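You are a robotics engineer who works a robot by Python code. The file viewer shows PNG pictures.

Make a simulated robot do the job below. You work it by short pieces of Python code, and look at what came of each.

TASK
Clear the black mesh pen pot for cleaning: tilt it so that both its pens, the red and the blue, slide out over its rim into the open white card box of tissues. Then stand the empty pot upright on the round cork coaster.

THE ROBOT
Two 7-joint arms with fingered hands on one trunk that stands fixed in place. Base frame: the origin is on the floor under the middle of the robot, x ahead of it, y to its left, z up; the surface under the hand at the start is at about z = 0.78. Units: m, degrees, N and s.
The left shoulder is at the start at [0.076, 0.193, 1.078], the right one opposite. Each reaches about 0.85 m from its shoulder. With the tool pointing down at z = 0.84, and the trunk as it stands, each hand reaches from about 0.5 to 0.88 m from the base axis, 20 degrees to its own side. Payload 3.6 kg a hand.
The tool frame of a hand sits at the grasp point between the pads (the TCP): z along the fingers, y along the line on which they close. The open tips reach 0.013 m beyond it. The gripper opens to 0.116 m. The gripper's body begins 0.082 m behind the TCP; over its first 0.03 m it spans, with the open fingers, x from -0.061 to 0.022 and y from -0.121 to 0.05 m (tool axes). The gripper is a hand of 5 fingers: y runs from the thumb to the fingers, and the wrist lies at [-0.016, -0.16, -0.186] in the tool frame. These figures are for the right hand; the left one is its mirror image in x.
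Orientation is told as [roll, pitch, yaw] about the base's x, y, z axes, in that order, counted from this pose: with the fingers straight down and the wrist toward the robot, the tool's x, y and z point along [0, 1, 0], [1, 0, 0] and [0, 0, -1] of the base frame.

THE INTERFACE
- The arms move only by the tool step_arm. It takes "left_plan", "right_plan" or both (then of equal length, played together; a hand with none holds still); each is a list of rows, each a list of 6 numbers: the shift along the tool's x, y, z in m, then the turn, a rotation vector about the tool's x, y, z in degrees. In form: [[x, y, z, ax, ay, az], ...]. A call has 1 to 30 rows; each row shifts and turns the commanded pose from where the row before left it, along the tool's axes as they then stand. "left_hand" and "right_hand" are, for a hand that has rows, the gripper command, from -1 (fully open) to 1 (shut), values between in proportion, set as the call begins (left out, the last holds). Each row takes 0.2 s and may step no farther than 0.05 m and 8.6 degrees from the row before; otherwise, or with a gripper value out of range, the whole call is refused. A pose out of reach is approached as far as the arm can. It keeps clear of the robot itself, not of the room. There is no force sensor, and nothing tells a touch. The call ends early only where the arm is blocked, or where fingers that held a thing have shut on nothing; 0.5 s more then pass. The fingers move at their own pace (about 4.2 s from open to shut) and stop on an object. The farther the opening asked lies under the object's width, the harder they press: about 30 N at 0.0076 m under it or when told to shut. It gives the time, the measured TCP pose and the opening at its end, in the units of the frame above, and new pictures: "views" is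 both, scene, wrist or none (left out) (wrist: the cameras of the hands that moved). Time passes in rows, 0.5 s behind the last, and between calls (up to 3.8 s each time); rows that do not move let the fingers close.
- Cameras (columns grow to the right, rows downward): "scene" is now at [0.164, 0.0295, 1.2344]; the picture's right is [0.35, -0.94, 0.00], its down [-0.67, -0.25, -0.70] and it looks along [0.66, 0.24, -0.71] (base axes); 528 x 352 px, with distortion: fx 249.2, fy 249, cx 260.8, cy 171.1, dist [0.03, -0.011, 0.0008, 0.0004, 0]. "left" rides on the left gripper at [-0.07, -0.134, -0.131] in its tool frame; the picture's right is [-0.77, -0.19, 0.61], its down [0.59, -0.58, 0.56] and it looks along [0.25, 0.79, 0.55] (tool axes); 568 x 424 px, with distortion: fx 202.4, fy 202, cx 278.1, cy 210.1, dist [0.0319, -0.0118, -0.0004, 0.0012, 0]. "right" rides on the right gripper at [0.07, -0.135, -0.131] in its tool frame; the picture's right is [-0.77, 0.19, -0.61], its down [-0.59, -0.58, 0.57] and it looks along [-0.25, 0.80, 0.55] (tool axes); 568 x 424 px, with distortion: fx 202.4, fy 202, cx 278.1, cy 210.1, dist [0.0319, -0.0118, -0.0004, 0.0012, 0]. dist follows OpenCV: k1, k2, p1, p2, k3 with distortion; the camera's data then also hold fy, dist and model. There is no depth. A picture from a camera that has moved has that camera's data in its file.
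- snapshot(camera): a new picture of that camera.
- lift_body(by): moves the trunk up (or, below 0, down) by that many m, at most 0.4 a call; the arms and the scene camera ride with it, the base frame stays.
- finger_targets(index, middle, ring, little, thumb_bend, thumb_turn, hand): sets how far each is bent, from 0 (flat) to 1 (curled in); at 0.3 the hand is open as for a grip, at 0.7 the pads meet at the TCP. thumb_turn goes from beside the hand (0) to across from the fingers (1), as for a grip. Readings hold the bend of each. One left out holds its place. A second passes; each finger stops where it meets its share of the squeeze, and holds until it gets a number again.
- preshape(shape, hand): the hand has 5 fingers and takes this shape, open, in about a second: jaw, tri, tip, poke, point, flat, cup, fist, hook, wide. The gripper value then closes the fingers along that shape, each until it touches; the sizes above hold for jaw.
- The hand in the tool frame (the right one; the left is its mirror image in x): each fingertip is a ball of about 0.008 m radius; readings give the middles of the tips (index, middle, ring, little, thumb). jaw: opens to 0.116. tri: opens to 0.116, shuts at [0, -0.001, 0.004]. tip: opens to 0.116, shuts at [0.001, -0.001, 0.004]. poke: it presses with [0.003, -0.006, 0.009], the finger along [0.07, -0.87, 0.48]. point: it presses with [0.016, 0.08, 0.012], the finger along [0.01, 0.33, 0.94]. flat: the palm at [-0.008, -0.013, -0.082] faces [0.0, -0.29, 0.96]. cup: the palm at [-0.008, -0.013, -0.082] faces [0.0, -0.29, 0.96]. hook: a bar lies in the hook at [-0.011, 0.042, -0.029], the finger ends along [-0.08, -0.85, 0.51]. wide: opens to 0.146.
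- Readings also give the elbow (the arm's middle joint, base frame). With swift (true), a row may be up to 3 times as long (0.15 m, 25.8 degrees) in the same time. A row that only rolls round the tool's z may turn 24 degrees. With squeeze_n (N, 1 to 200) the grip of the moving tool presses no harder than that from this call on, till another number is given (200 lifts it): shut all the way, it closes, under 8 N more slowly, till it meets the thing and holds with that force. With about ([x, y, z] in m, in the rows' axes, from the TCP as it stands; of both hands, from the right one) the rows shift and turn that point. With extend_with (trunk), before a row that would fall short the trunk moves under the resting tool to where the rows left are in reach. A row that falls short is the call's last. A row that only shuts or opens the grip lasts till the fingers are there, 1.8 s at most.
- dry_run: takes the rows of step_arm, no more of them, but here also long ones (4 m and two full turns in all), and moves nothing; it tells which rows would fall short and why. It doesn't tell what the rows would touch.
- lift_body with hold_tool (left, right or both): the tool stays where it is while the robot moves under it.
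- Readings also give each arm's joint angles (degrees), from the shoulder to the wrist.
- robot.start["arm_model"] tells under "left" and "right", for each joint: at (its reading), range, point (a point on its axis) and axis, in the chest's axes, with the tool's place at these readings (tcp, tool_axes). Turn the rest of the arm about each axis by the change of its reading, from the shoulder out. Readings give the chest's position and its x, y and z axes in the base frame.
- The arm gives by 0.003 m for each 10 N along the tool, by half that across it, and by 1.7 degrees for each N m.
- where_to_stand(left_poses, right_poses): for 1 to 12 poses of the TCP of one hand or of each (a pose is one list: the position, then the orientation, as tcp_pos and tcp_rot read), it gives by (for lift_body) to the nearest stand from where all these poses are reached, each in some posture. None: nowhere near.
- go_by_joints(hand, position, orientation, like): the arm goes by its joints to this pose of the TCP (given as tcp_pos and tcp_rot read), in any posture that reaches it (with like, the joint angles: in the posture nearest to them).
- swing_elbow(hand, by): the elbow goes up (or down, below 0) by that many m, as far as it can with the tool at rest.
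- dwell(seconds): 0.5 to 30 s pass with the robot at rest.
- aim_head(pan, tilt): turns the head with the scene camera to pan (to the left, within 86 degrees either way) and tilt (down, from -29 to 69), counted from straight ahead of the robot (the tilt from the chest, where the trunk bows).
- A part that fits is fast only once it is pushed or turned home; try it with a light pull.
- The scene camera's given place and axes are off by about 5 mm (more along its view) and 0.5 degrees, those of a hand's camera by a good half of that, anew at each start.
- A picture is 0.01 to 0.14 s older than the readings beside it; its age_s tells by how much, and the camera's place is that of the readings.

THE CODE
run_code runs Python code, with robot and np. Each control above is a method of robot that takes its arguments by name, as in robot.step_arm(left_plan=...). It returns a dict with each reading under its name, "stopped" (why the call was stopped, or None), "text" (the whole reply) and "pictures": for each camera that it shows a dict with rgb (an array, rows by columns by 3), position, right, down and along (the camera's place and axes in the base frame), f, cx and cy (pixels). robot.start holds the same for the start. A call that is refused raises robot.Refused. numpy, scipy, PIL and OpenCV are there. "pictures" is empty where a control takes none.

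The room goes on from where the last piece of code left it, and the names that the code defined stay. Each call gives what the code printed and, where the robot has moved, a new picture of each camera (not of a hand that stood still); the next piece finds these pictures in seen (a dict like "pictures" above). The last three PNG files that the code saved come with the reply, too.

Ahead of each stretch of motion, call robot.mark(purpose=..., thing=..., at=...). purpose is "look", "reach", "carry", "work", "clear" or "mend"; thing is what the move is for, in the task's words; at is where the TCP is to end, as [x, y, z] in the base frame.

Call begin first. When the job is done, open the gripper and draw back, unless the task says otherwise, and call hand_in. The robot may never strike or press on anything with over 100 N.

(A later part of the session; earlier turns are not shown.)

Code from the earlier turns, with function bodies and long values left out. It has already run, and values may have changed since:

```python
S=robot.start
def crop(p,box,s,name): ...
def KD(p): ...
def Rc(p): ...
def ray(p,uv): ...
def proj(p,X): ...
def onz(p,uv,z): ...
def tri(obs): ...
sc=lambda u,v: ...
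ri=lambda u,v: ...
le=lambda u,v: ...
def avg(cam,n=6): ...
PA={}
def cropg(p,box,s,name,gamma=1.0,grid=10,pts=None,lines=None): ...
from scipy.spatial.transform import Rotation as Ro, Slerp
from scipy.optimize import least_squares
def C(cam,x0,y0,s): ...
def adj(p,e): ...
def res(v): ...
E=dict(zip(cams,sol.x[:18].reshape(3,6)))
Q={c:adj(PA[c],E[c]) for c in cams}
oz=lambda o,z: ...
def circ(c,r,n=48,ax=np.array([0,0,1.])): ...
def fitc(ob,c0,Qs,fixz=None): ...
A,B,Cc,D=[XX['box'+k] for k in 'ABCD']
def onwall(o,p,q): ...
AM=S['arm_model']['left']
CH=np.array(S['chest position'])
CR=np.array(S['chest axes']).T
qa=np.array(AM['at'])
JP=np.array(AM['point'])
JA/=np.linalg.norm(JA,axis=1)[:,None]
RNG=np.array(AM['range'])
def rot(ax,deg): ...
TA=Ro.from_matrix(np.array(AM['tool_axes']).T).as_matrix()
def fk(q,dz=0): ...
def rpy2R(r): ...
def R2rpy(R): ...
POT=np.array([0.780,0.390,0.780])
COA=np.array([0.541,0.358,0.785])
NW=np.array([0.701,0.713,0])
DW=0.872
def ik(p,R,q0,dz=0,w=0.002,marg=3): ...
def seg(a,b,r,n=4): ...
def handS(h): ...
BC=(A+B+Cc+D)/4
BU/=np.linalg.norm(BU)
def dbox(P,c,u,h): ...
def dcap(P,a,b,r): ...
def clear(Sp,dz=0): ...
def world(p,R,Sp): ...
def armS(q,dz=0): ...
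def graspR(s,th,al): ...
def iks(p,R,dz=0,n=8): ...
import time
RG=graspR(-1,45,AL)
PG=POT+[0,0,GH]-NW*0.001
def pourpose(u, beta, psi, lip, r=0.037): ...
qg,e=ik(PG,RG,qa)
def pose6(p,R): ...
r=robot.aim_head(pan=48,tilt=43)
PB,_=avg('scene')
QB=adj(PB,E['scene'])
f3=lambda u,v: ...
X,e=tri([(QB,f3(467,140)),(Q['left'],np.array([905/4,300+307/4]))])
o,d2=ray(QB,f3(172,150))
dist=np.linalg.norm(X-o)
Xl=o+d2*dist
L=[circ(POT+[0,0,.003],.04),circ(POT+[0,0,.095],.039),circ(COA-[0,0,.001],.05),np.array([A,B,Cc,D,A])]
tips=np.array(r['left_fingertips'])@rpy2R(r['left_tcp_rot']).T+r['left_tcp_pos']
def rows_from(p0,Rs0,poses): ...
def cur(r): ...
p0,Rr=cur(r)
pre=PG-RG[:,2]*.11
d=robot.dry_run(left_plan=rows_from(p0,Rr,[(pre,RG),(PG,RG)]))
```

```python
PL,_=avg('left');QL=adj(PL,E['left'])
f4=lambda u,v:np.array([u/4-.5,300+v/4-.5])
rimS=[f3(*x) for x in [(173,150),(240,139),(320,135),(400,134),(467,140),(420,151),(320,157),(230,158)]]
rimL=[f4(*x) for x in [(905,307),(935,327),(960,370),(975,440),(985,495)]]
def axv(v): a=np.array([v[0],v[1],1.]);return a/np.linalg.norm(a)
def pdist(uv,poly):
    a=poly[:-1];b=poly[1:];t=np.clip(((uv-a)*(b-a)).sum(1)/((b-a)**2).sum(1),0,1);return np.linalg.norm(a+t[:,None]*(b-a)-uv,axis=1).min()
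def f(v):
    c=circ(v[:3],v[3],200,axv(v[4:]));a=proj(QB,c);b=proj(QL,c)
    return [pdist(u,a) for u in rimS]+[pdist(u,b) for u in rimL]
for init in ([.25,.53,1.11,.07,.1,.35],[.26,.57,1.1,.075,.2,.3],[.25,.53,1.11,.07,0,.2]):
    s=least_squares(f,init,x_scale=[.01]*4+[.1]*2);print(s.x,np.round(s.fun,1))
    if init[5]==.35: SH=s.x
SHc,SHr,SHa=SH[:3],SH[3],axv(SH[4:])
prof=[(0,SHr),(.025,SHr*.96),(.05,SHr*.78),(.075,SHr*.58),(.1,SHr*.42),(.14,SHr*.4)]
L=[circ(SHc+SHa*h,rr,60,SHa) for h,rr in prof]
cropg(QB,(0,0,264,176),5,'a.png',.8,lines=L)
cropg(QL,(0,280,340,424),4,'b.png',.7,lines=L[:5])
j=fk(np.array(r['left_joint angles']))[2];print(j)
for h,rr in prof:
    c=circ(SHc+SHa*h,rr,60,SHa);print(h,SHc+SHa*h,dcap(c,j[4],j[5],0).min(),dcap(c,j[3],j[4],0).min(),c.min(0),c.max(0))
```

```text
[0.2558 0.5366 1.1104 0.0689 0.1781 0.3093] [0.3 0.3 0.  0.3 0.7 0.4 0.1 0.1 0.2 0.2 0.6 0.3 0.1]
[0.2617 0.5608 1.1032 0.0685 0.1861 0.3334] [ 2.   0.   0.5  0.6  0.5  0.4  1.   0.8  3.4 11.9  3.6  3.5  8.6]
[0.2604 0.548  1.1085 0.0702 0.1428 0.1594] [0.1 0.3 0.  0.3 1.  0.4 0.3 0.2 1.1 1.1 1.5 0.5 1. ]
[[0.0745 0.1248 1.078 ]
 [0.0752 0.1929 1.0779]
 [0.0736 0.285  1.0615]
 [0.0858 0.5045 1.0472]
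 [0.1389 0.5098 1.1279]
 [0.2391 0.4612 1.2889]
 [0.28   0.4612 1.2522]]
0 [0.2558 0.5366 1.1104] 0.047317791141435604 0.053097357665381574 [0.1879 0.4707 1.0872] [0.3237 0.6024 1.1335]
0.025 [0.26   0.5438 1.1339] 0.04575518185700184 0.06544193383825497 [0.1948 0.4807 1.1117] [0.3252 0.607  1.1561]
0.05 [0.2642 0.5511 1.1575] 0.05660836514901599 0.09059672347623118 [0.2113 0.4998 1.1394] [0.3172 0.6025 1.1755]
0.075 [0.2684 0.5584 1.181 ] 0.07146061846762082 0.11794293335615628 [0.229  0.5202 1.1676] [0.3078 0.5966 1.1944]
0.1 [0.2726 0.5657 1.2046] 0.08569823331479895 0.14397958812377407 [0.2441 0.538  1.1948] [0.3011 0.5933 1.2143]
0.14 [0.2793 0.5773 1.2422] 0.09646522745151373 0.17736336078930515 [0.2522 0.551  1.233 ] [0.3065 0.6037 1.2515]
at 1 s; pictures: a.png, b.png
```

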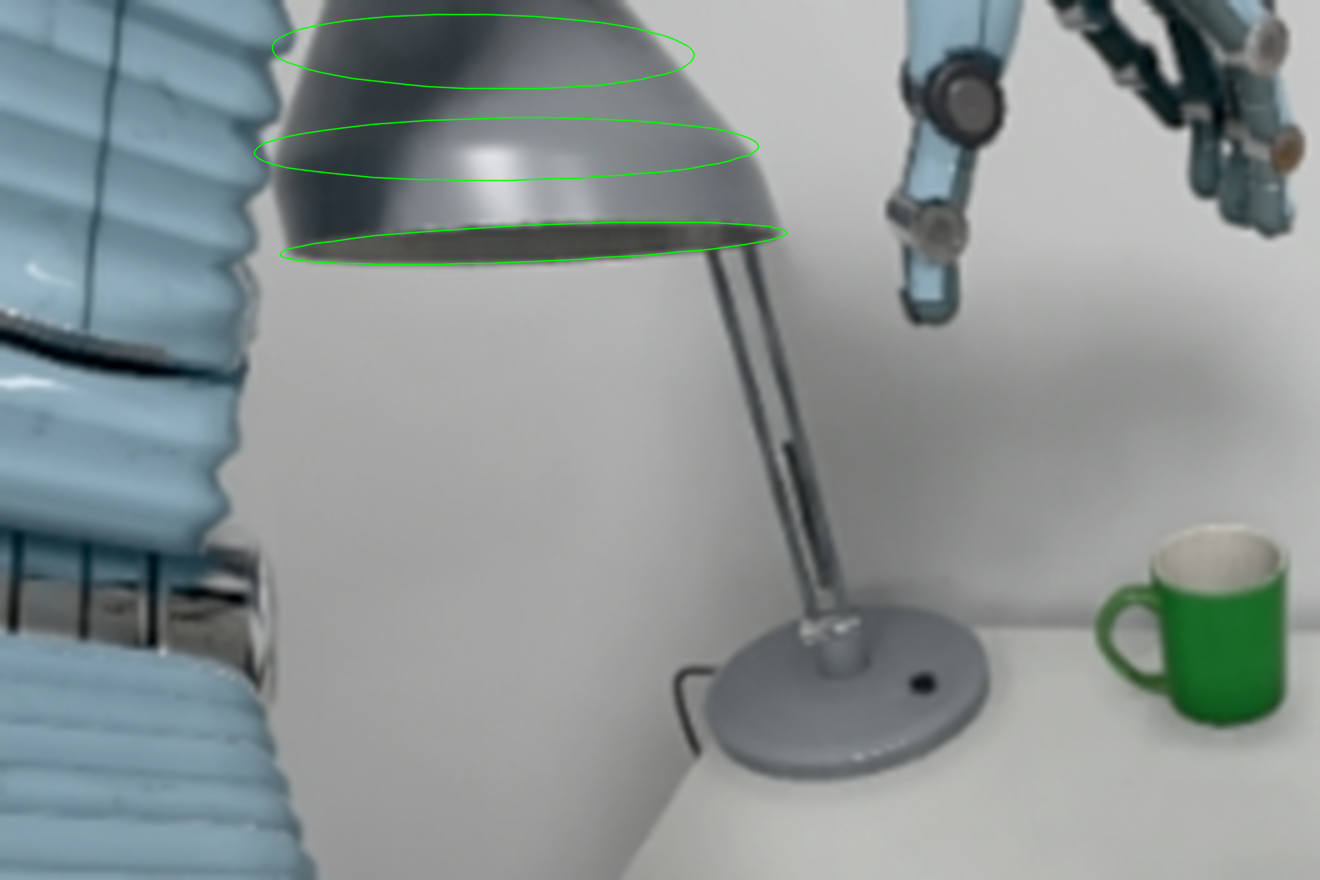

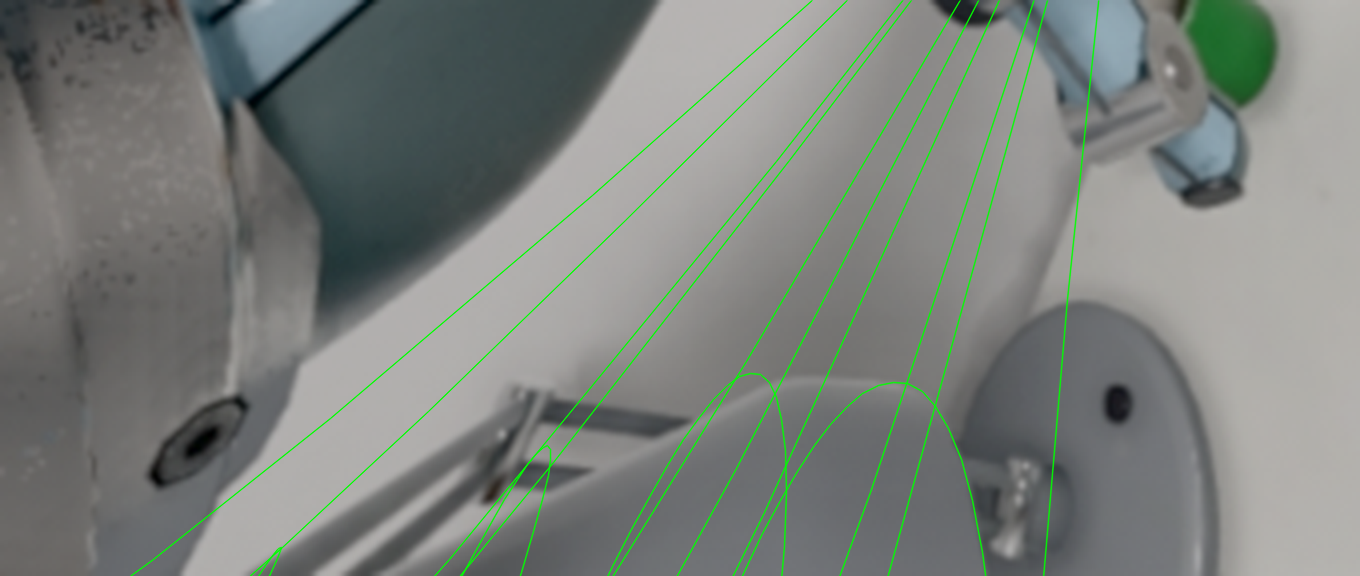

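```python
# forearm radius from its silhouette
for uv in [f3(172,20),f3(160,100),f3(152,200),f3(140,300),f3(162,370),f3(180,480),f3(200,560),f3(245,660)]:
    o,d=ray(QB,uv);out=[]
    for a,b in [(j[4],j[5]),(j[3],j[4]),(j[2],j[3])]:
        P=np.linspace(a,b,50);out.append(np.linalg.norm(np.cross(P-o,d),axis=1).min())
    print(uv.round(),np.round(out,3))
LAMP=np.vstack([circ(SHc+SHa*h,rr,40,SHa) for h,rr in [(0,.068),(.012,.066),(.025,.063),(.04,.055),(.055,.046),(.075,.038),(.1,.03),(.12,.03),(.14,.03),(0,.04)]])
def armS(q,dz=0):
    j=fk(q,dz)[2];return np.array(seg(j[2],j[3],.048,6)+seg(j[3],j[4],.04,3)+seg(j[4],j[5],.036,7))
def lampc(Sp): return (np.linalg.norm(Sp[:,None,:3]-LAMP[None],axis=2).min(1)-Sp[:,3]).min()
H67=handS(.067)
def allS(q,dz=0,H=H67):
    p,R,_=fk(q,dz);return np.r_[world(p,R,H),armS(q,dz)]
q0=np.array(r['left_joint angles']);print('now',lampc(allS(q0)))
for i in range(7):
    dq=np.zeros(7);dq[i]=5;print(i,round(lampc(allS(q0+dq)),4),round(lampc(allS(q0-dq)),4))
pre=PG-NW*.09+[0,0,.05]
for seed in ([30,20,10,90,40,-50,-70],[30,40,-10,90,50,-30,-80],[30,0,40,90,40,-70,-100]):
    q,e=ik(pre,RG,np.array(seed,float));print(np.round(q),e,fk(q)[2][3],[round(lampc(allS(q0+(q-q0)*t)),3) for t in np.linspace(0,1,11)])
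```

```text
[57.  6.] [0.031 0.085 0.178]
[53. 33.] [0.032 0.057 0.146]
[50. 66.] [0.035 0.035 0.106]
[ 46. 100.] [0.052 0.035 0.065]
[ 54. 123.] [0.081 0.046 0.052]
[ 60. 160.] [0.129 0.064 0.045]
[ 66. 186.] [0.165 0.096 0.044]
[ 81. 220.] [0.212 0.147 0.047]
now 0.012106361909680806
0 0.0092 0.0107
1 0.0188 0.001
2 0.0232 -0.0002
3 0.0169 0.0085
4 0.0121 0.0121
5 0.0121 0.0121
6 0.0121 0.0121
[ 34.  28.  12.  97.  32. -53. -72.] 0.00018434677063175635 [0.2393 0.3258 0.8409] [np.float64(0.012), np.float64(-0.016), np.float64(-0.033), np.float64(-0.026), np.float64(-0.026), np.float64(-0.007), np.float64(0.037), np.float64(0.086), np.float64(0.137), np.float64(0.188), np.float64(0.235)]
[ 33.  39.   2.  97.  34. -47. -60.] 0.0009595254488599808 [0.2307 0.3692 0.8651] [np.float64(0.012), np.float64(-0.016), np.float64(-0.029), np.float64(-0.028), np.float64(-0.027), np.float64(-0.001), np.float64(0.042), np.float64(0.087), np.float64(0.133), np.float64(0.175), np.float64(0.215)]
[ 43.   6.  35.  97.  25. -66. -98.] 0.00038314163821275417 [0.2747 0.2139 0.8292] [np.float64(0.012), np.float64(-0.014), np.float64(-0.028), np.float64(-0.038), np.float64(-0.027), np.float64(-0.029), np.float64(0.022), np.float64(0.075), np.float64(0.13), np.float64(0.185), np.float64(0.241)]
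at 1 s; pictures: none, as the robot has not moved
```

```python
def selfc(Sp,dz=0):
    P,rr=Sp[:,:3],Sp[:,3]
    return min((dcap(P,[0.0,0,.75+dz],[.05,0,1.05+dz],.14)-rr).min(),(dcap(P,[.08,0,1.2+dz],[.1,0.01,1.3+dz],.11)-rr).min())
def envmin(Sp):
    P,rr=Sp[:,:3],Sp[:,3]
    return [(DW-P@NW-rr).min(),(dbox(P,np.array([0.44,0.46,0.39]),NW,[.225,.5,.39])-rr).min(),(dbox(P,np.r_[BC[:2],.809],BU,[.088,.043,.029])-rr).min(),
      (dcap(P,[.5445,.5816,.8],[.5445,.5816,.85],.047)-rr).min(),(dcap(P,[.6,-.01,1.17],[.44,-.011,1.3],.09)-rr).min(),(dcap(P,POT,POT+[0,0,.11],.045)-rr).min()]
pre=PG-NW*.095+[0,0,.045]
ts=np.linspace(0,1,11)[1:]
def cost(v):
    q1,q2=v[:7],v[7:];out=[]
    p2,R2,j2=fk(q2);out+=list((p2-pre)*1000)+list(Ro.from_matrix(R2@RG.T).as_rotvec()*200)+[(j2[3][2]-.92)*40]
    pl=fk(q0)[0]
    for k,(a,b) in enumerate([(q0,q1),(q1,q2)]):
        for t in ts:
            q=a+(b-a)*t;p,R,jj=fk(q);Hs=world(p,R,H67);Sp=np.r_[Hs,armS(q)]
            need=min(.012+.07*t,.045) if k==0 else .045
            out.append(max(0,need-lampc(Sp))*500)
            out+=[max(0,n-c)*300 for n,c in zip([.06,.05,.05,.05,.05,.02],envmin(Sp))]
            out.append(max(0,.06-selfc(Hs))*300)
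            out+=list((p-pl)*12);pl=p
        out+=list((b-a)*np.array([1,1,1,1,.5,.5,.4])*.02)
    return np.array(out)
best=None
for g in ([-10,55,45,135,80,-90,-10],[0,50,20,135,60,-80,-20],[-10,70,30,130,60,-60,-30]):
    s=least_squares(cost,np.r_[g,[33,55,-15,97,34,-35,-45]].astype(float),bounds=(np.r_[RNG[:,0],RNG[:,0]]+6,np.r_[RNG[:,1],RNG[:,1]]-6),max_nfev=40,x_scale=10,diff_step=1e-3)
    q1,q2=s.x[:7],s.x[7:];print(round(s.cost,2),np.round(q1),np.round(q2),fk(q1)[0],R2rpy(fk(q1)[1]),fk(q1)[2][[3,5]].ravel())
    if best is None or s.cost<best.cost: best=s
q1,q2=best.x[:7],best.x[7:]
for a,b in [(q0,q1),(q1,q2)]:
    for t in np.linspace(0,1,11):
        q=a+(b-a)*t;p,R,jj=fk(q);Sp=allS(q);print(round(t,1),p.round(3),jj[3].round(3),jj[5].round(3),round(lampc(Sp),3),np.round(envmin(Sp),3),round(selfc(world(p,R,H67)),3))
```

```text
287.88 [-59.  86.  76. 138.  86. -70.   8.] [ 51.  75. -51.  99.  12. -28.   9.] [0.3333 0.3776 0.9186] [ 15.7861  24.4451 -17.0096] [-0.0032  0.4924  1.1437  0.2564  0.3645  1.152 ]
434.42 [  88.   46. -120.  138.  -66.  -88.  -93.] [ 33.  40.   1.  97.  34. -47. -59.] [ 0.413  -0.0619  1.0079] [-146.0357   16.9716  -23.5114] [0.3813 0.315  1.055  0.2649 0.1013 0.8982]
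277.38 [-60.  80.  79. 138.  28. -30. -17.] [ 54.  76. -55.  99.   9. -28.  13.] [0.4773 0.4236 1.1319] [ 89.803    4.5592 -39.6502] [-0.0316  0.4865  1.1347  0.2367  0.3812  1.1614]
0.0 [0.399 0.445 1.103] [0.086 0.505 1.047] [0.239 0.461 1.289] 0.012 [0.178 0.219 0.29  0.23  0.314 0.325] 0.271
0.1 [0.414 0.465 1.101] [0.07  0.505 1.05 ] [0.242 0.453 1.277] 0.017 [0.16  0.222 0.293 0.225 0.314 0.317] 0.279
0.2 [0.426 0.483 1.103] [0.055 0.505 1.054] [0.244 0.445 1.265] 0.021 [0.147 0.226 0.3   0.223 0.318 0.314] 0.287
0.3 [0.436 0.498 1.107] [0.041 0.504 1.06 ] [0.246 0.437 1.252] 0.025 [0.138 0.233 0.311 0.223 0.325 0.315] 0.297
0.4 [0.444 0.508 1.114] [0.027 0.503 1.067] [0.247 0.429 1.239] 0.029 [0.131 0.241 0.312 0.228 0.334 0.316] 0.297
0.5 [0.451 0.512 1.122] [0.014 0.501 1.075] [0.248 0.421 1.226] 0.031 [0.129 0.251 0.296 0.235 0.344 0.317] 0.291
0.6 [0.458 0.509 1.13 ] [0.002 0.499 1.085] [0.247 0.413 1.213] 0.035 [0.134 0.262 0.283 0.243 0.339 0.315] 0.286
0.7 [0.465 0.498 1.136] [-0.008  0.496  1.096] [0.246 0.405 1.2  ] 0.038 [0.145 0.274 0.272 0.252 0.321 0.31 ] 0.28
0.8 [0.471 0.48  1.139] [-0.018  0.493  1.108] [0.244 0.397 1.187] 0.041 [0.164 0.288 0.263 0.259 0.3   0.301] 0.274
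0.9 [0.475 0.455 1.138] [-0.025  0.49   1.121] [0.241 0.389 1.174] 0.045 [0.187 0.277 0.255 0.267 0.276 0.292] 0.268
1.0 [0.477 0.424 1.132] [-0.032  0.487  1.135] [0.237 0.381 1.161] 0.051 [0.216 0.268 0.248 0.273 0.246 0.283] 0.257
0.0 [0.477 0.424 1.132] [-0.032  0.487  1.135] [0.237 0.381 1.161] 0.051 [0.216 0.268 0.248 0.273 0.246 0.283] 0.257
0.1 [0.492 0.447 1.102] [-0.019  0.493  1.104] [0.253 0.4   1.137] 0.026 [0.187 0.241 0.224 0.23  0.274 0.255] 0.275
0.2 [0.512 0.459 1.068] [-0.001  0.498  1.075] [0.274 0.413 1.11 ] 0.017 [0.162 0.211 0.196 0.186 0.293 0.221] 0.291
0.3 [0.536 0.46  1.031] [0.023 0.501 1.051] [0.299 0.418 1.082] 0.029 [0.142 0.182 0.165 0.143 0.299 0.182] 0.305
0.4 [0.563 0.45  0.994] [0.051 0.502 1.031] [0.327 0.415 1.055] 0.049 [0.128 0.154 0.134 0.108 0.296 0.139] 0.317
0.5 [0.591 0.431 0.96 ] [0.083 0.5   1.016] [0.356 0.406 1.031] 0.07 [0.121 0.129 0.106 0.09  0.289 0.098] 0.327
0.6 [0.619 0.406 0.929] [0.116 0.496 1.008] [0.387 0.392 1.01 ] 0.084 [0.119 0.108 0.084 0.095 0.28  0.064] 0.336
0.7 [0.645 0.379 0.904] [0.151 0.49  1.006] [0.416 0.374 0.993] 0.083 [0.121 0.09  0.066 0.116 0.27  0.042] 0.344
0.8 [0.669 0.353 0.884] [0.184 0.482 1.011] [0.443 0.355 0.981] 0.074 [0.124 0.077 0.053 0.143 0.26  0.036] 0.352
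0.9 [0.691 0.333 0.871] [0.216 0.472 1.023] [0.468 0.338 0.974] 0.06 [0.125 0.068 0.045 0.169 0.254 0.043] 0.361
1.0 [0.712 0.321 0.865] [0.244 0.461 1.04 ] [0.49  0.325 0.972] 0.043 [0.122 0.065 0.045 0.185 0.252 0.053] 0.371
at 1 s; pictures: none, as the robot has not moved
```

```python
from scipy.spatial import cKDTree
from scipy.optimize import differential_evolution
LT=cKDTree(LAMP)
def fkv(Qs,ch=None,cr=None):
    ch=CH if ch is None else ch;cr=CR if cr is None else cr
    n=len(Qs);R=np.tile(np.eye(3),(n,1,1));t=np.zeros((n,3));pts=[]
    for i in range(7):
        pts.append(R@JP[i]+t);Ri=Ro.from_rotvec(np.outer(np.radians(Qs[:,i]-qa[i]),JA[i])).as_matrix()
        t=t+np.einsum('nij,nj->ni',R,JP[i]-Ri@JP[i]);R=R@Ri
    return (R@np.array(AM['tcp'])+t)@cr.T+ch,cr@R@TA,np.stack(pts,1)@cr.T+ch
Hc=H67[::2].copy();Hc=np.r_[Hc,H67[-2:]]
def sphv(Qs,H=Hc,ch=None,cr=None):
    p,R,J=fkv(Qs,ch,cr);P=[np.einsum('nij,kj->nki',R,H[:,:3])+p[:,None]];rr=list(H[:,3])
    for a,b,r_,n in [(2,3,.048,5),(3,4,.04,3),(4,5,.036,7)]:
        t=np.linspace(0,1,n)[None,:,None];P.append(J[:,a,None]*(1-t)+J[:,b,None]*t);rr+=[r_]*n
    return np.concatenate(P,1),np.array(rr),p,R,J
def clv(Qs):
    P,rr,p,R,J=sphv(Qs);n,k,_=P.shape;F=P.reshape(-1,3);m=lambda d:(d.reshape(n,k)-rr).min(1)
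    nh=len(Hc);mh=lambda d:(d.reshape(n,k)-rr)[:,:nh].min(1)
    return np.stack([m(np.minimum(LT.query(F,distance_upper_bound=.15)[0],.15)),m(DW-F@NW),m(dbox(F,np.array([0.44,0.46,0.39]),NW,[.225,.5,.39])),m(dbox(F,np.r_[BC[:2],.809],BU,[.088,.043,.029])),
      m(dcap(F,[.5445,.5816,.8],[.5445,.5816,.85],.047)),m(dcap(F,[.6,-.01,1.17],[.44,-.011,1.3],.09)),m(dcap(F,POT,POT+[0,0,.11],.045)),m(dcap(F,[.68,.086,.8],[.68,.086,.96],.055)),
      np.minimum(mh(dcap(F,[0.0,0,.75],[.05,0,1.05],.14)),mh(dcap(F,[.08,0,1.2],[.1,0.01,1.3],.11)))],1),p,R,J
pre=PG-NW*.085+[0,0,.05]
def ikel(p,R,qs,ez,dz=0):
    def f(q):
        pp,RR,J=fk(q,dz);return np.r_[(pp-p)*100,Ro.from_matrix(RR@R.T).as_rotvec()*20,(J[3][2]-ez)*10]
    s=least_squares(f,np.array(qs,float));return s.x
NT=16
for ez in (.91,.95):
    q2=ikel(pre,RG,[33,55,-15,97,34,-35,-45],ez)
    tt=np.linspace(0,1,NT+1)[1:]
    def costv(V):
        V=V.T;n=len(V)
        Qs=np.concatenate([q0+(V-q0)[:,None]*tt[None,:,None],V[:,None]+(q2-V)[:,None]*tt[None,:,None]],1)
        c,p,R,J=clv(Qs.reshape(-1,7));c=c.reshape(n,2*NT,-1);p=p.reshape(n,2*NT,3)
        need=np.tile([.05,.06,.05,.045,.06,.06,.015,.06,.06],(2*NT,1));need[:NT,0]=np.minimum(.012+.06*tt,.05)
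        pen=(np.maximum(0,need-c).max(1)).sum(1)*100
        Lp=np.linalg.norm(np.diff(np.concatenate([np.tile(fk(q0)[0],(n,1,1)),p],1),axis=1),axis=2).sum(1)
        w=np.array([1,1,1,1,.6,.6,.5])
        return pen+Lp*3+(np.linalg.norm((V-q0)*w,axis=1)+np.linalg.norm((V-q2)*w,axis=1))*.008
    t0=time.time()
    s=differential_evolution(costv,[(-58,60),(10,110),(-40,110),(100,139),(-30,140),(-110,20),(-120,100)],vectorized=True,updating='deferred',popsize=10,maxiter=70,seed=1,polish=False,tol=1e-4)
    q1=s.x;print(ez,s.fun,np.round(q1),np.round(q2),time.time()-t0)
    if ez==.91: Q1a,Q2a=q1,q2
    else: Q1b,Q2b=q1,q2
    Qs=np.r_[np.linspace(q0,q1,8),np.linspace(q1,q2,11)];c,p,R,J=clv(Qs)
    for i in range(len(Qs)): print(p[i].round(3),R2rpy(R[i]).round(),J[i,3].round(3),J[i,5].round(3),c[i].round(3))
```

```text
0.91 5.844131755299569 [-10.  70.  57. 139.  61. -74. -16.] [ 34.  51. -11.  95.  34. -39. -44.] 4.431992769241333
[0.399 0.445 1.103] [ 0. -0.  0.] [0.086 0.505 1.047] [0.239 0.461 1.289] [0.012 0.18  0.219 0.29  0.23  0.314 0.325 0.369 0.271]
[0.409 0.448 1.091] [ 6. -2. -2.] [0.081 0.504 1.04 ] [0.243 0.449 1.273] [0.01  0.177 0.212 0.28  0.222 0.312 0.311 0.361 0.271]
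[0.418 0.449 1.081] [13. -3. -5.] [0.075 0.503 1.032] [0.246 0.437 1.257] [0.009 0.177 0.204 0.272 0.216 0.312 0.299 0.354 0.271]
[0.426 0.448 1.073] [20. -4. -8.] [0.069 0.502 1.025] [0.247 0.425 1.241] [0.009 0.18  0.197 0.265 0.213 0.315 0.289 0.344 0.271]
[0.432 0.446 1.066] [ 27.  -5. -12.] [0.063 0.5   1.018] [0.247 0.413 1.224] [0.013 0.184 0.191 0.26  0.212 0.316 0.28  0.33  0.262]
[0.438 0.441 1.06 ] [ 34.  -5. -16.] [0.056 0.499 1.012] [0.245 0.4   1.208] [0.019 0.19  0.184 0.255 0.212 0.304 0.272 0.316 0.254]
[0.442 0.433 1.056] [ 41.  -5. -20.] [0.049 0.497 1.005] [0.242 0.388 1.192] [0.028 0.198 0.179 0.251 0.214 0.291 0.267 0.301 0.248]
[0.445 0.424 1.054] [ 48.  -4. -24.] [0.042 0.494 0.999] [0.237 0.376 1.177] [0.04  0.209 0.173 0.242 0.22  0.278 0.263 0.286 0.242]
[0.445 0.424 1.054] [ 48.  -4. -24.] [0.042 0.494 0.999] [0.237 0.376 1.177] [0.04  0.209 0.173 0.242 0.22  0.278 0.263 0.286 0.242]
[0.471 0.433 1.042] [ 47.  -6. -25.] [0.056 0.491 0.984] [0.26  0.392 1.163] [0.024 0.185 0.157 0.226 0.199 0.286 0.236 0.279 0.266]
[0.498 0.439 1.027] [ 47.  -7. -26.] [0.071 0.487 0.969] [0.285 0.404 1.146] [0.016 0.162 0.142 0.205 0.169 0.291 0.207 0.269 0.288]
[0.527 0.442 1.01 ] [ 46.  -8. -27.] [0.088 0.481 0.956] [0.312 0.412 1.126] [0.02  0.141 0.128 0.183 0.142 0.294 0.175 0.257 0.31 ]
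[0.555 0.44  0.99 ] [ 47.  -8. -28.] [0.106 0.475 0.944] [0.339 0.415 1.105] [0.034 0.124 0.116 0.162 0.117 0.292 0.14  0.242 0.327]
[0.585 0.433 0.969] [ 48.  -8. -30.] [0.125 0.467 0.934] [0.367 0.413 1.083] [0.055 0.11  0.106 0.142 0.1   0.29  0.105 0.224 0.34 ]
[0.614 0.422 0.947] [ 49.  -7. -32.] [0.145 0.459 0.925] [0.396 0.406 1.06 ] [0.081 0.101 0.097 0.124 0.094 0.285 0.07  0.204 0.351]
[0.642 0.405 0.926] [ 51.  -6. -35.] [0.165 0.449 0.919] [0.423 0.394 1.038] [0.102 0.096 0.091 0.106 0.102 0.28  0.039 0.18  0.361]
[0.67  0.383 0.906] [ 53.  -5. -38.] [0.186 0.438 0.914] [0.45  0.377 1.016] [0.102 0.096 0.086 0.089 0.122 0.274 0.019 0.151 0.369]
[0.696 0.358 0.887] [ 56.  -3. -41.] [0.207 0.427 0.911] [0.475 0.357 0.996] [0.102 0.101 0.083 0.072 0.152 0.269 0.018 0.122 0.376]
[0.72  0.329 0.87 ] [ 60.  -0. -45.] [0.228 0.414 0.91 ] [0.498 0.334 0.977] [0.102 0.111 0.07  0.057 0.182 0.261 0.045 0.09  0.382]
0.95 5.745360944122918 [-20.  75.  58. 139.  54. -65.  -3.] [ 38.  61. -22.  96.  30. -34. -30.] 4.572779893875122
[0.399 0.445 1.103] [ 0. -0.  0.] [0.086 0.505 1.047] [0.239 0.461 1.289] [0.012 0.18  0.219 0.29  0.23  0.314 0.325 0.369 0.271]
[0.413 0.451 1.092] [ 6. -2. -0.] [0.078 0.504 1.044] [0.245 0.448 1.273] [0.011 0.172 0.216 0.281 0.22  0.308 0.31  0.364 0.272]
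[0.424 0.454 1.083] [12. -4. -1.] [0.069 0.504 1.041] [0.25  0.435 1.256] [0.011 0.168 0.213 0.273 0.214 0.306 0.297 0.359 0.274]
[0.434 0.456 1.075] [19. -6. -4.] [0.06  0.503 1.038] [0.253 0.422 1.238] [0.012 0.167 0.21  0.266 0.21  0.308 0.285 0.353 0.275]
[0.442 0.454 1.068] [26. -8. -7.] [0.051 0.502 1.036] [0.254 0.409 1.22 ] [0.016 0.169 0.208 0.261 0.207 0.312 0.275 0.34  0.266]
[0.448 0.448 1.063] [ 33.  -9. -10.] [0.041 0.501 1.034] [0.252 0.396 1.202] [0.021 0.174 0.207 0.255 0.207 0.312 0.266 0.325 0.258]
[0.453 0.439 1.058] [ 40.  -9. -15.] [0.032 0.5   1.033] [0.249 0.384 1.184] [0.03  0.182 0.207 0.249 0.211 0.297 0.259 0.308 0.251]
[0.456 0.426 1.054] [ 46.  -9. -20.] [0.022 0.499 1.033] [0.244 0.372 1.167] [0.041 0.196 0.208 0.231 0.218 0.28  0.255 0.288 0.243]
[0.456 0.426 1.054] [ 46.  -9. -20.] [0.022 0.499 1.033] [0.244 0.372 1.167] [0.041 0.196 0.208 0.231 0.218 0.28  0.255 0.288 0.243]
[0.481 0.436 1.04 ] [ 45. -10. -21.] [0.036 0.498 1.016] [0.267 0.387 1.152] [0.026 0.172 0.19  0.212 0.19  0.289 0.228 0.282 0.266]
[0.507 0.441 1.023] [ 45. -11. -22.] [0.053 0.496 1.001] [0.291 0.399 1.134] [0.018 0.151 0.174 0.192 0.161 0.295 0.199 0.272 0.289]
[0.534 0.443 1.004] [ 45. -11. -23.] [0.072 0.493 0.987] [0.317 0.406 1.114] [0.024 0.132 0.159 0.17  0.134 0.296 0.166 0.259 0.308]
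[0.561 0.44  0.983] [ 45. -11. -25.] [0.092 0.488 0.975] [0.344 0.408 1.093] [0.038 0.117 0.147 0.149 0.111 0.295 0.132 0.242 0.323]
[0.59  0.431 0.961] [ 46. -10. -27.] [0.113 0.483 0.964] [0.371 0.406 1.072] [0.057 0.105 0.136 0.13  0.097 0.291 0.097 0.223 0.336]
[0.618 0.418 0.94 ] [ 48.  -9. -30.] [0.136 0.476 0.957] [0.398 0.399 1.05 ] [0.08  0.098 0.129 0.113 0.095 0.285 0.063 0.202 0.347]
[0.645 0.4   0.92 ] [ 50.  -8. -33.] [0.159 0.468 0.951] [0.425 0.387 1.03 ] [0.102 0.095 0.119 0.097 0.105 0.279 0.035 0.175 0.358]
[0.672 0.379 0.901] [ 53.  -6. -37.] [0.183 0.459 0.948] [0.451 0.372 1.01 ] [0.102 0.097 0.103 0.081 0.126 0.273 0.017 0.147 0.366]
[0.697 0.354 0.884] [ 56.  -3. -41.] [0.206 0.45  0.948] [0.476 0.353 0.993] [0.102 0.102 0.087 0.068 0.154 0.268 0.02  0.119 0.374]
[0.72  0.329 0.87 ] [ 60.  -0. -45.] [0.23  0.439 0.95 ] [0.498 0.334 0.977] [0.102 0.111 0.07  0.057 0.182 0.261 0.045 0.09  0.382]
at 1 s; pictures: none, as the robot has not moved
```

```python
pre=PG-NW*.06+[0,0,.02]
def costv(V):
    V=V.T;n=len(V);V1,V2=V[:,:7],V[:,7:]
    Qs=np.concatenate([q0+(V1-q0)[:,None]*tt[None,:,None],V1[:,None]+(V2-V1)[:,None]*tt[None,:,None]],1)
    c,p,R,J=clv(Qs.reshape(-1,7));c=c.reshape(n,2*NT,-1);p=p.reshape(n,2*NT,3);Re=R.reshape(n,2*NT,3,3)[:,-1];Je=J.reshape(n,2*NT,7,3)[:,-1]
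    need=np.tile([.048,.06,.06,.055,.06,.07,.03,.07,.07],(2*NT,1));need[:NT,0]=np.minimum(.012+.04*tt,.048)
    pen=(np.maximum(0,need-c).max(1)).sum(1)*200
    Lp=np.linalg.norm(np.diff(np.concatenate([np.tile(fk(q0)[0],(n,1,1)),p,np.tile(pre,(n,1,1))],1),axis=1),axis=2).sum(1)
    ang=Ro.from_matrix(Re@RG.T).magnitude()
    w=np.array([1,1,1,1,.6,.6,.5])
    return pen+Lp*4+ang*1.0+np.abs(Je[:,3,2]-.935)*5+(np.linalg.norm((V1-q0)*w,axis=1)+np.linalg.norm((V1-V2)*w,axis=1)+np.linalg.norm((V2-qg)*w,axis=1))*.008
bnd=[(-58,30),(50,120),(30,110),(110,139),(0,140),(-110,0),(-100,80),(0,70),(20,90),(-60,30),(85,135),(-40,100),(-100,0),(-110,60)]
best=None
for seed in (1,2):
    s=differential_evolution(costv,bnd,vectorized=True,updating='deferred',popsize=6,maxiter=300,seed=seed,polish=False,tol=1e-4,recombination=.9,mutation=(.4,.9))
    print(s.fun,s.x.round())
    if best is None or s.fun<best.fun: best=s
q1,q2=best.x[:7],best.x[7:]
Qs=np.r_[np.linspace(q0,q1,8),np.linspace(q1,q2,11)];c,p,R,J=clv(Qs)
for i in range(len(Qs)): print(p[i].round(3),R2rpy(R[i]).round(),J[i,3].round(3),J[i,5].round(3),c[i].round(3))
```

```text
5.4495563228275365 [-41.  84.  67. 139.  61. -60. -13.   0.  62.  17. 135.  38. -50. -33.]
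5.5256283925034655 [-51.  79.  72. 139.  63. -49. -12.   0.  62.  15. 135.  35. -49. -31.]
[0.399 0.445 1.103] [ 0. -0.  0.] [0.086 0.505 1.047] [0.239 0.461 1.289] [0.012 0.18  0.219 0.29  0.23  0.314 0.325 0.369 0.271]
[0.41  0.451 1.09 ] [ 8. -1. -1.] [0.072 0.505 1.052] [0.247 0.445 1.275] [0.017 0.175 0.224 0.282 0.219 0.308 0.31  0.364 0.271]
[0.419 0.454 1.078] [16. -1. -4.] [0.058 0.505 1.058] [0.253 0.429 1.258] [0.02  0.173 0.23  0.274 0.21  0.308 0.297 0.357 0.272]
[0.426 0.455 1.066] [24. -1. -7.] [0.046 0.505 1.065] [0.257 0.414 1.241] [0.023 0.175 0.238 0.267 0.202 0.311 0.284 0.342 0.27 ]
[0.433 0.451 1.054] [ 32.   1. -12.] [0.035 0.504 1.073] [0.26  0.399 1.222] [0.027 0.181 0.247 0.256 0.193 0.315 0.271 0.323 0.26 ]
[0.437 0.443 1.041] [ 40.   3. -17.] [0.024 0.503 1.083] [0.261 0.385 1.202] [0.032 0.19  0.239 0.237 0.189 0.302 0.26  0.302 0.252]
[0.44  0.43  1.026] [ 46.   6. -23.] [0.016 0.501 1.093] [0.259 0.372 1.182] [0.038 0.204 0.221 0.213 0.188 0.289 0.251 0.28  0.245]
[0.441 0.412 1.01 ] [ 52.   9. -29.] [0.008 0.499 1.103] [0.254 0.359 1.162] [0.047 0.225 0.201 0.184 0.194 0.278 0.246 0.258 0.238]
[0.441 0.412 1.01 ] [ 52.   9. -29.] [0.008 0.499 1.103] [0.254 0.359 1.162] [0.047 0.225 0.201 0.184 0.194 0.278 0.246 0.258 0.238]
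[0.445 0.418 1.004] [ 53.   8. -29.] [0.007 0.5   1.087] [0.255 0.366 1.151] [0.042 0.218 0.195 0.184 0.186 0.285 0.24  0.26  0.246]
[0.451 0.422 0.996] [ 53.   7. -30.] [0.007 0.5   1.07 ] [0.257 0.372 1.139] [0.04  0.212 0.188 0.18  0.179 0.29  0.233 0.259 0.253]
[0.458 0.422 0.987] [ 54.   6. -31.] [0.009 0.499 1.052] [0.26  0.376 1.126] [0.04  0.208 0.181 0.175 0.174 0.292 0.224 0.255 0.255]
[0.466 0.42  0.978] [ 55.   5. -32.] [0.013 0.498 1.034] [0.265 0.378 1.113] [0.043 0.206 0.172 0.168 0.169 0.293 0.214 0.248 0.257]
[0.475 0.415 0.968] [ 55.   4. -33.] [0.019 0.495 1.017] [0.27  0.378 1.1  ] [0.05  0.205 0.164 0.159 0.159 0.29  0.204 0.238 0.258]
[0.485 0.406 0.959] [ 56.   3. -35.] [0.027 0.492 0.999] [0.277 0.376 1.087] [0.059 0.206 0.156 0.149 0.151 0.285 0.192 0.225 0.258]
[0.497 0.394 0.951] [ 57.   3. -37.] [0.037 0.489 0.982] [0.285 0.371 1.074] [0.071 0.21  0.148 0.136 0.146 0.276 0.182 0.209 0.258]
[0.509 0.379 0.943] [ 58.   2. -39.] [0.048 0.484 0.965] [0.294 0.364 1.061] [0.084 0.215 0.14  0.118 0.146 0.266 0.172 0.19  0.256]
[0.522 0.36  0.936] [ 59.   1. -42.] [0.061 0.478 0.95 ] [0.303 0.355 1.049] [0.098 0.223 0.124 0.101 0.15  0.252 0.166 0.168 0.254]
[0.535 0.338 0.932] [ 60.  -0. -45.] [0.076 0.472 0.935] [0.313 0.343 1.039] [0.102 0.234 0.109 0.084 0.161 0.233 0.165 0.143 0.25 ]
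at 1 s; pictures: none, as the robot has not moved
```

```python
fl=lambda v:[float(x) for x in v]
def show(r):
    print({k:r[k] for k in ['stopped','time','left_tcp_pos','left_tcp_rot','left_finger_gap','left_bend','left_joint angles','left_elbow','chest position']})
def goq(q):
    p,R,_=fk(q);r=robot.go_by_joints(hand='left',position=fl(p),orientation=fl(R2rpy(R)),like=fl(q));show(r);return r
q1=np.array([-41,84,67,138.5,61,-60,-13.]);q2=np.array([0,62,17,135,38,-50,-33.])
robot.mark(purpose="reach",thing="black mesh pen pot",at=fl(PG))
r=goq(q1)
if r['stopped'] is None and np.abs(np.array(r['left_joint angles'])-q1)[:4].max()<6:
    r=goq(q2)
```

```text
{'stopped': None, 'time': 3.1, 'left_tcp_pos': [0.4433, 0.415, 1.0116], 'left_tcp_rot': [52.1, 9.3, -28.8], 'left_finger_gap': 0.1161, 'left_bend': [0.3, 0.3, 0.3, 0.3, 0.3, 0.98], 'left_joint angles': [-38.0, 82.9, 65.1, 138.8, 61.1, -61.3, -14.0], 'left_elbow': [0.0131, 0.5023, 1.0964], 'chest position': [0.0551, 0.0005, 1.0817]}
{'stopped': None, 'time': 5.0, 'left_tcp_pos': [0.5346, 0.3375, 0.9297], 'left_tcp_rot': [60.1, 0.6, -44.8], 'left_finger_gap': 0.1161, 'left_bend': [0.3, 0.3, 0.3, 0.3, 0.3, 0.98], 'left_joint angles': [-2.1, 66.7, 15.5, 135.0, 35.3, -47.0, -27.0], 'left_elbow': [0.0725, 0.4821, 0.959], 'chest position': [0.0563, -0.0001, 1.0826]}
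at 5 s; pictures: scene, left
```

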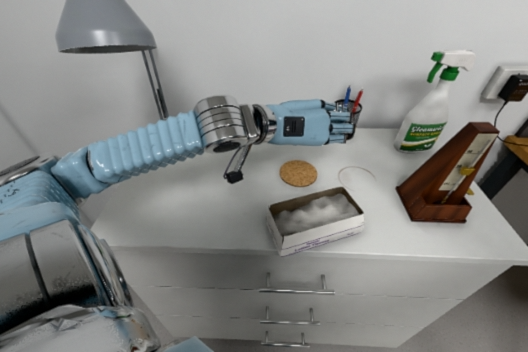

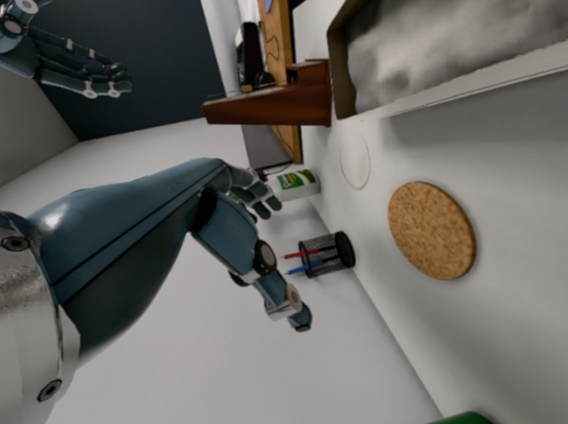

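```python
PL2,_=avg('left');QL2=adj(PL2,E['left']);PS2,_=avg('scene');QS2=adj(PS2,E['scene'])
print(PL2['position'])
L=[circ(POT+[0,0,.003],.04),circ(POT+[0,0,.095],.039),circ(COA-[0,0,.001],.05),np.array([A+(D-A)*.6,A,B,B+(Cc-B)*.3])]
cropg(QL2,(270,160,490,300),6,'a.png',.8,lines=L)
cropg(QL2,(318,0,568,140),5,'b.png',.6,lines=L)
a=cropg(QS2,(0,0,380,220),4,'c.png',.8)
print(np.abs(PS2['rgb'][:50,62:150].astype(float)-PB['rgb'][:50,62:150]).mean())
```

```text
[0.3346 0.3274 0.9345]
34.29121212121212
at 5 s; pictures: a.png, b.png, c.png
```

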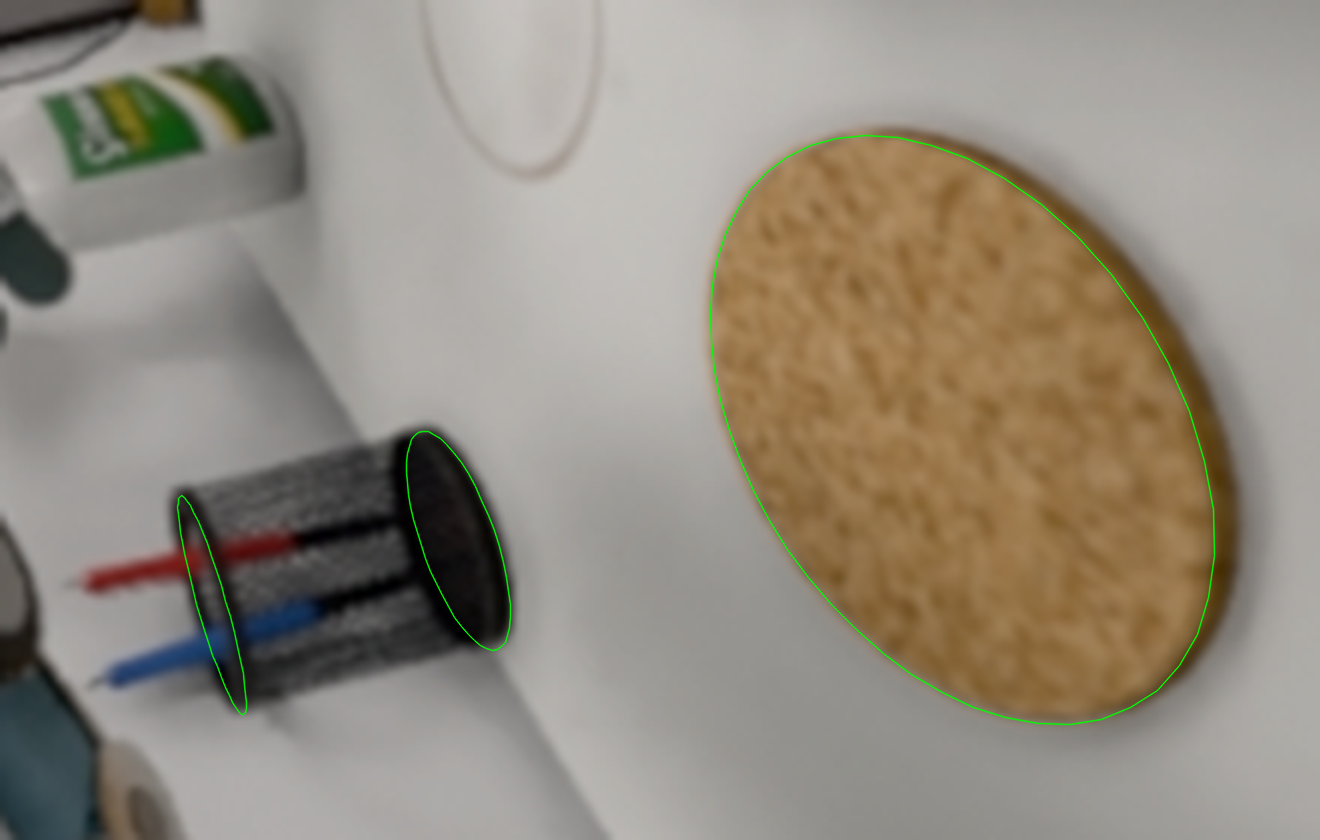

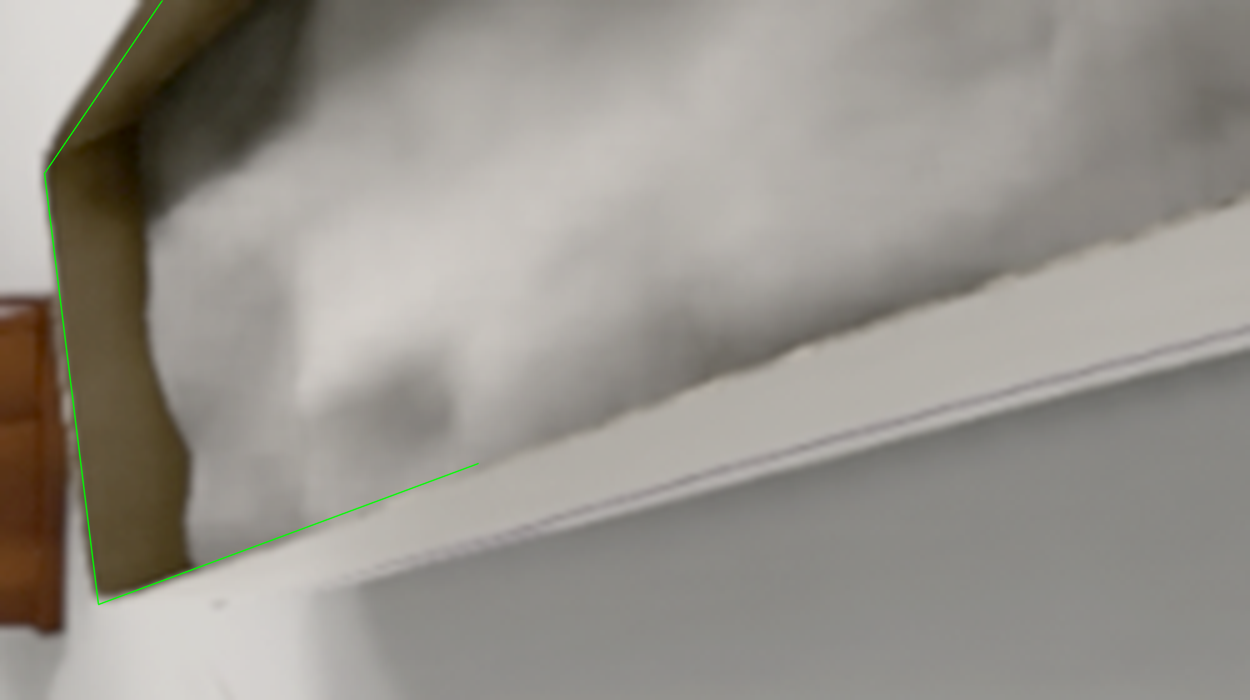

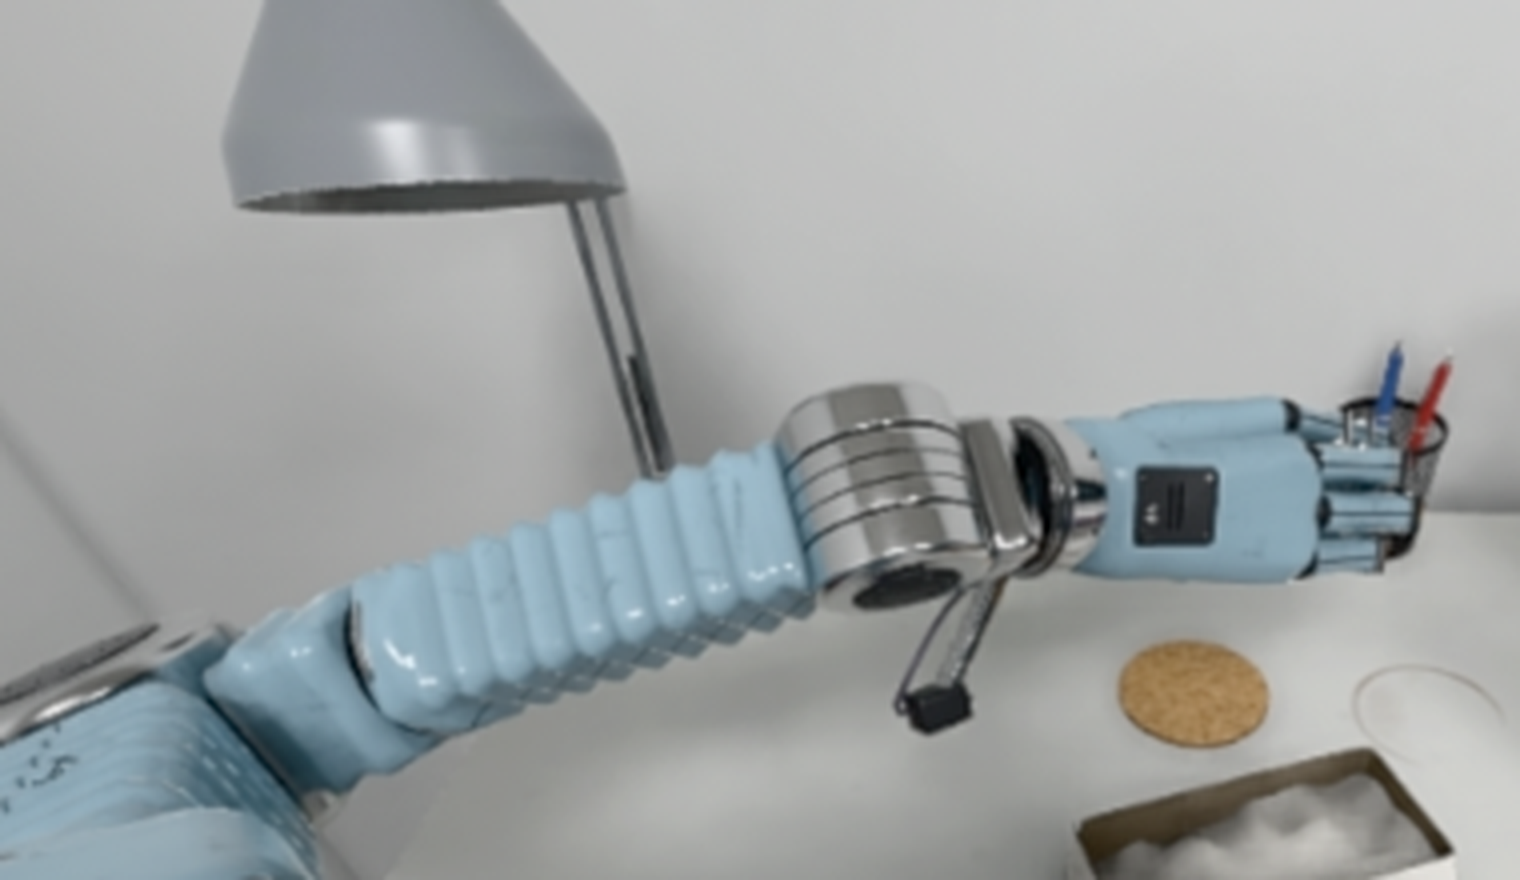

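```python
def ease(n,a=.25):
    # progress at the end of each of n rows, with ramps at both ends
    t=(np.arange(n)+.5)/n;v=np.minimum(1,np.minimum(t,1-t)/a);return np.cumsum(v)/v.sum()
def bez(P,u):
    P=[np.array(x,float) for x in P]
    while len(P)>1: P=[a*(1-u)+b*u for a,b in zip(P[:-1],P[1:])]
    return P[0]
def slerp(Ra,Rb,u): return Ra@Ro.from_rotvec(Ro.from_matrix(Ra.T@Rb).as_rotvec()*u).as_matrix()
def run(poses,start=None,**kw):
    global r,CMD
    p,R=start if start is not None else CMD
    rows=rows_from(p,R,poses)
    r=robot.step_arm(left_plan=rows,**kw);CMD=poses[-1];show(r)
    pm,Rm=cur(r);print('err',pm-CMD[0],Ro.from_matrix(Rm@CMD[1].T).as_rotvec(degrees=True))
CMD=fk(q2)[:2];print(CMD[0])
pre=PG-NW*.085+[0,0,.025]
poses=[(bez([CMD[0],PG-NW*.15+[0,0,.05],pre],u),slerp(CMD[1],RG,u)) for u in ease(8)]
q=np.array(r['left_joint angles']);Qs=[]
for p,R in poses: q,e=ik(p,R,q);Qs.append(q)
c,p,R,J=clv(np.array(Qs));print(c.min(0),J[-1,3],np.round(q))
assert c.min()>.02
run(poses)
```

```text
[0.5348 0.3371 0.93  ]
[0.102  0.1107 0.0449 0.0251 0.1604 0.2267 0.0448 0.0747 0.2536] [0.2243 0.4188 0.9131] [ 34.  53. -15.  94.  31. -34. -39.]
{'stopped': None, 'time': 7.0, 'left_tcp_pos': [0.7204, 0.3284, 0.8436], 'left_tcp_rot': [60.2, -0.1, -45.0], 'left_finger_gap': 0.1161, 'left_bend': [0.3, 0.3, 0.3, 0.3, 0.3, 0.98], 'left_joint angles': [34.1, 54.4, -17.3, 93.6, 29.5, -32.8, -36.4], 'left_elbow': [0.2267, 0.4258, 0.9178], 'chest position': [0.0564, -0.0002, 1.0825]}
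err [ 0.0007 -0.0003 -0.0014] [ 0.0707 -0.2121  0.0002]
at 7 s; pictures: scene, left
```

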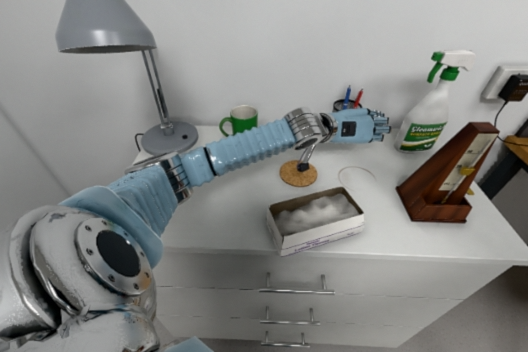

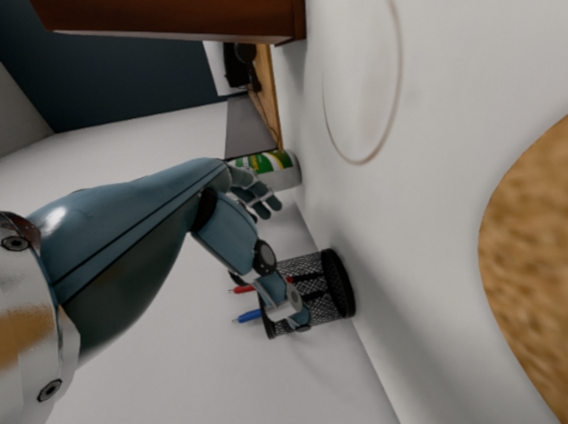

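```python
PL3,_=avg('left');QL3=adj(PL3,E['left']);PR3,_=avg('right');QR3=adj(PR3,E['right'])
def tipsW(r): return np.array(r['left_fingertips'])@rpy2R(r['left_tcp_rot']).T+r['left_tcp_pos']
L=[circ(POT+[0,0,.003],.04),circ(POT+[0,0,.096],.039)]
cropg(QL3,(200,150,400,350),6,'a.png',.7,lines=L,pts=tipsW(r))
cropg(QR3,(0,70,220,270),6,'b.png',.7,lines=L,pts=tipsW(r))
```

```text
at 7 s; pictures: a.png, b.png
```

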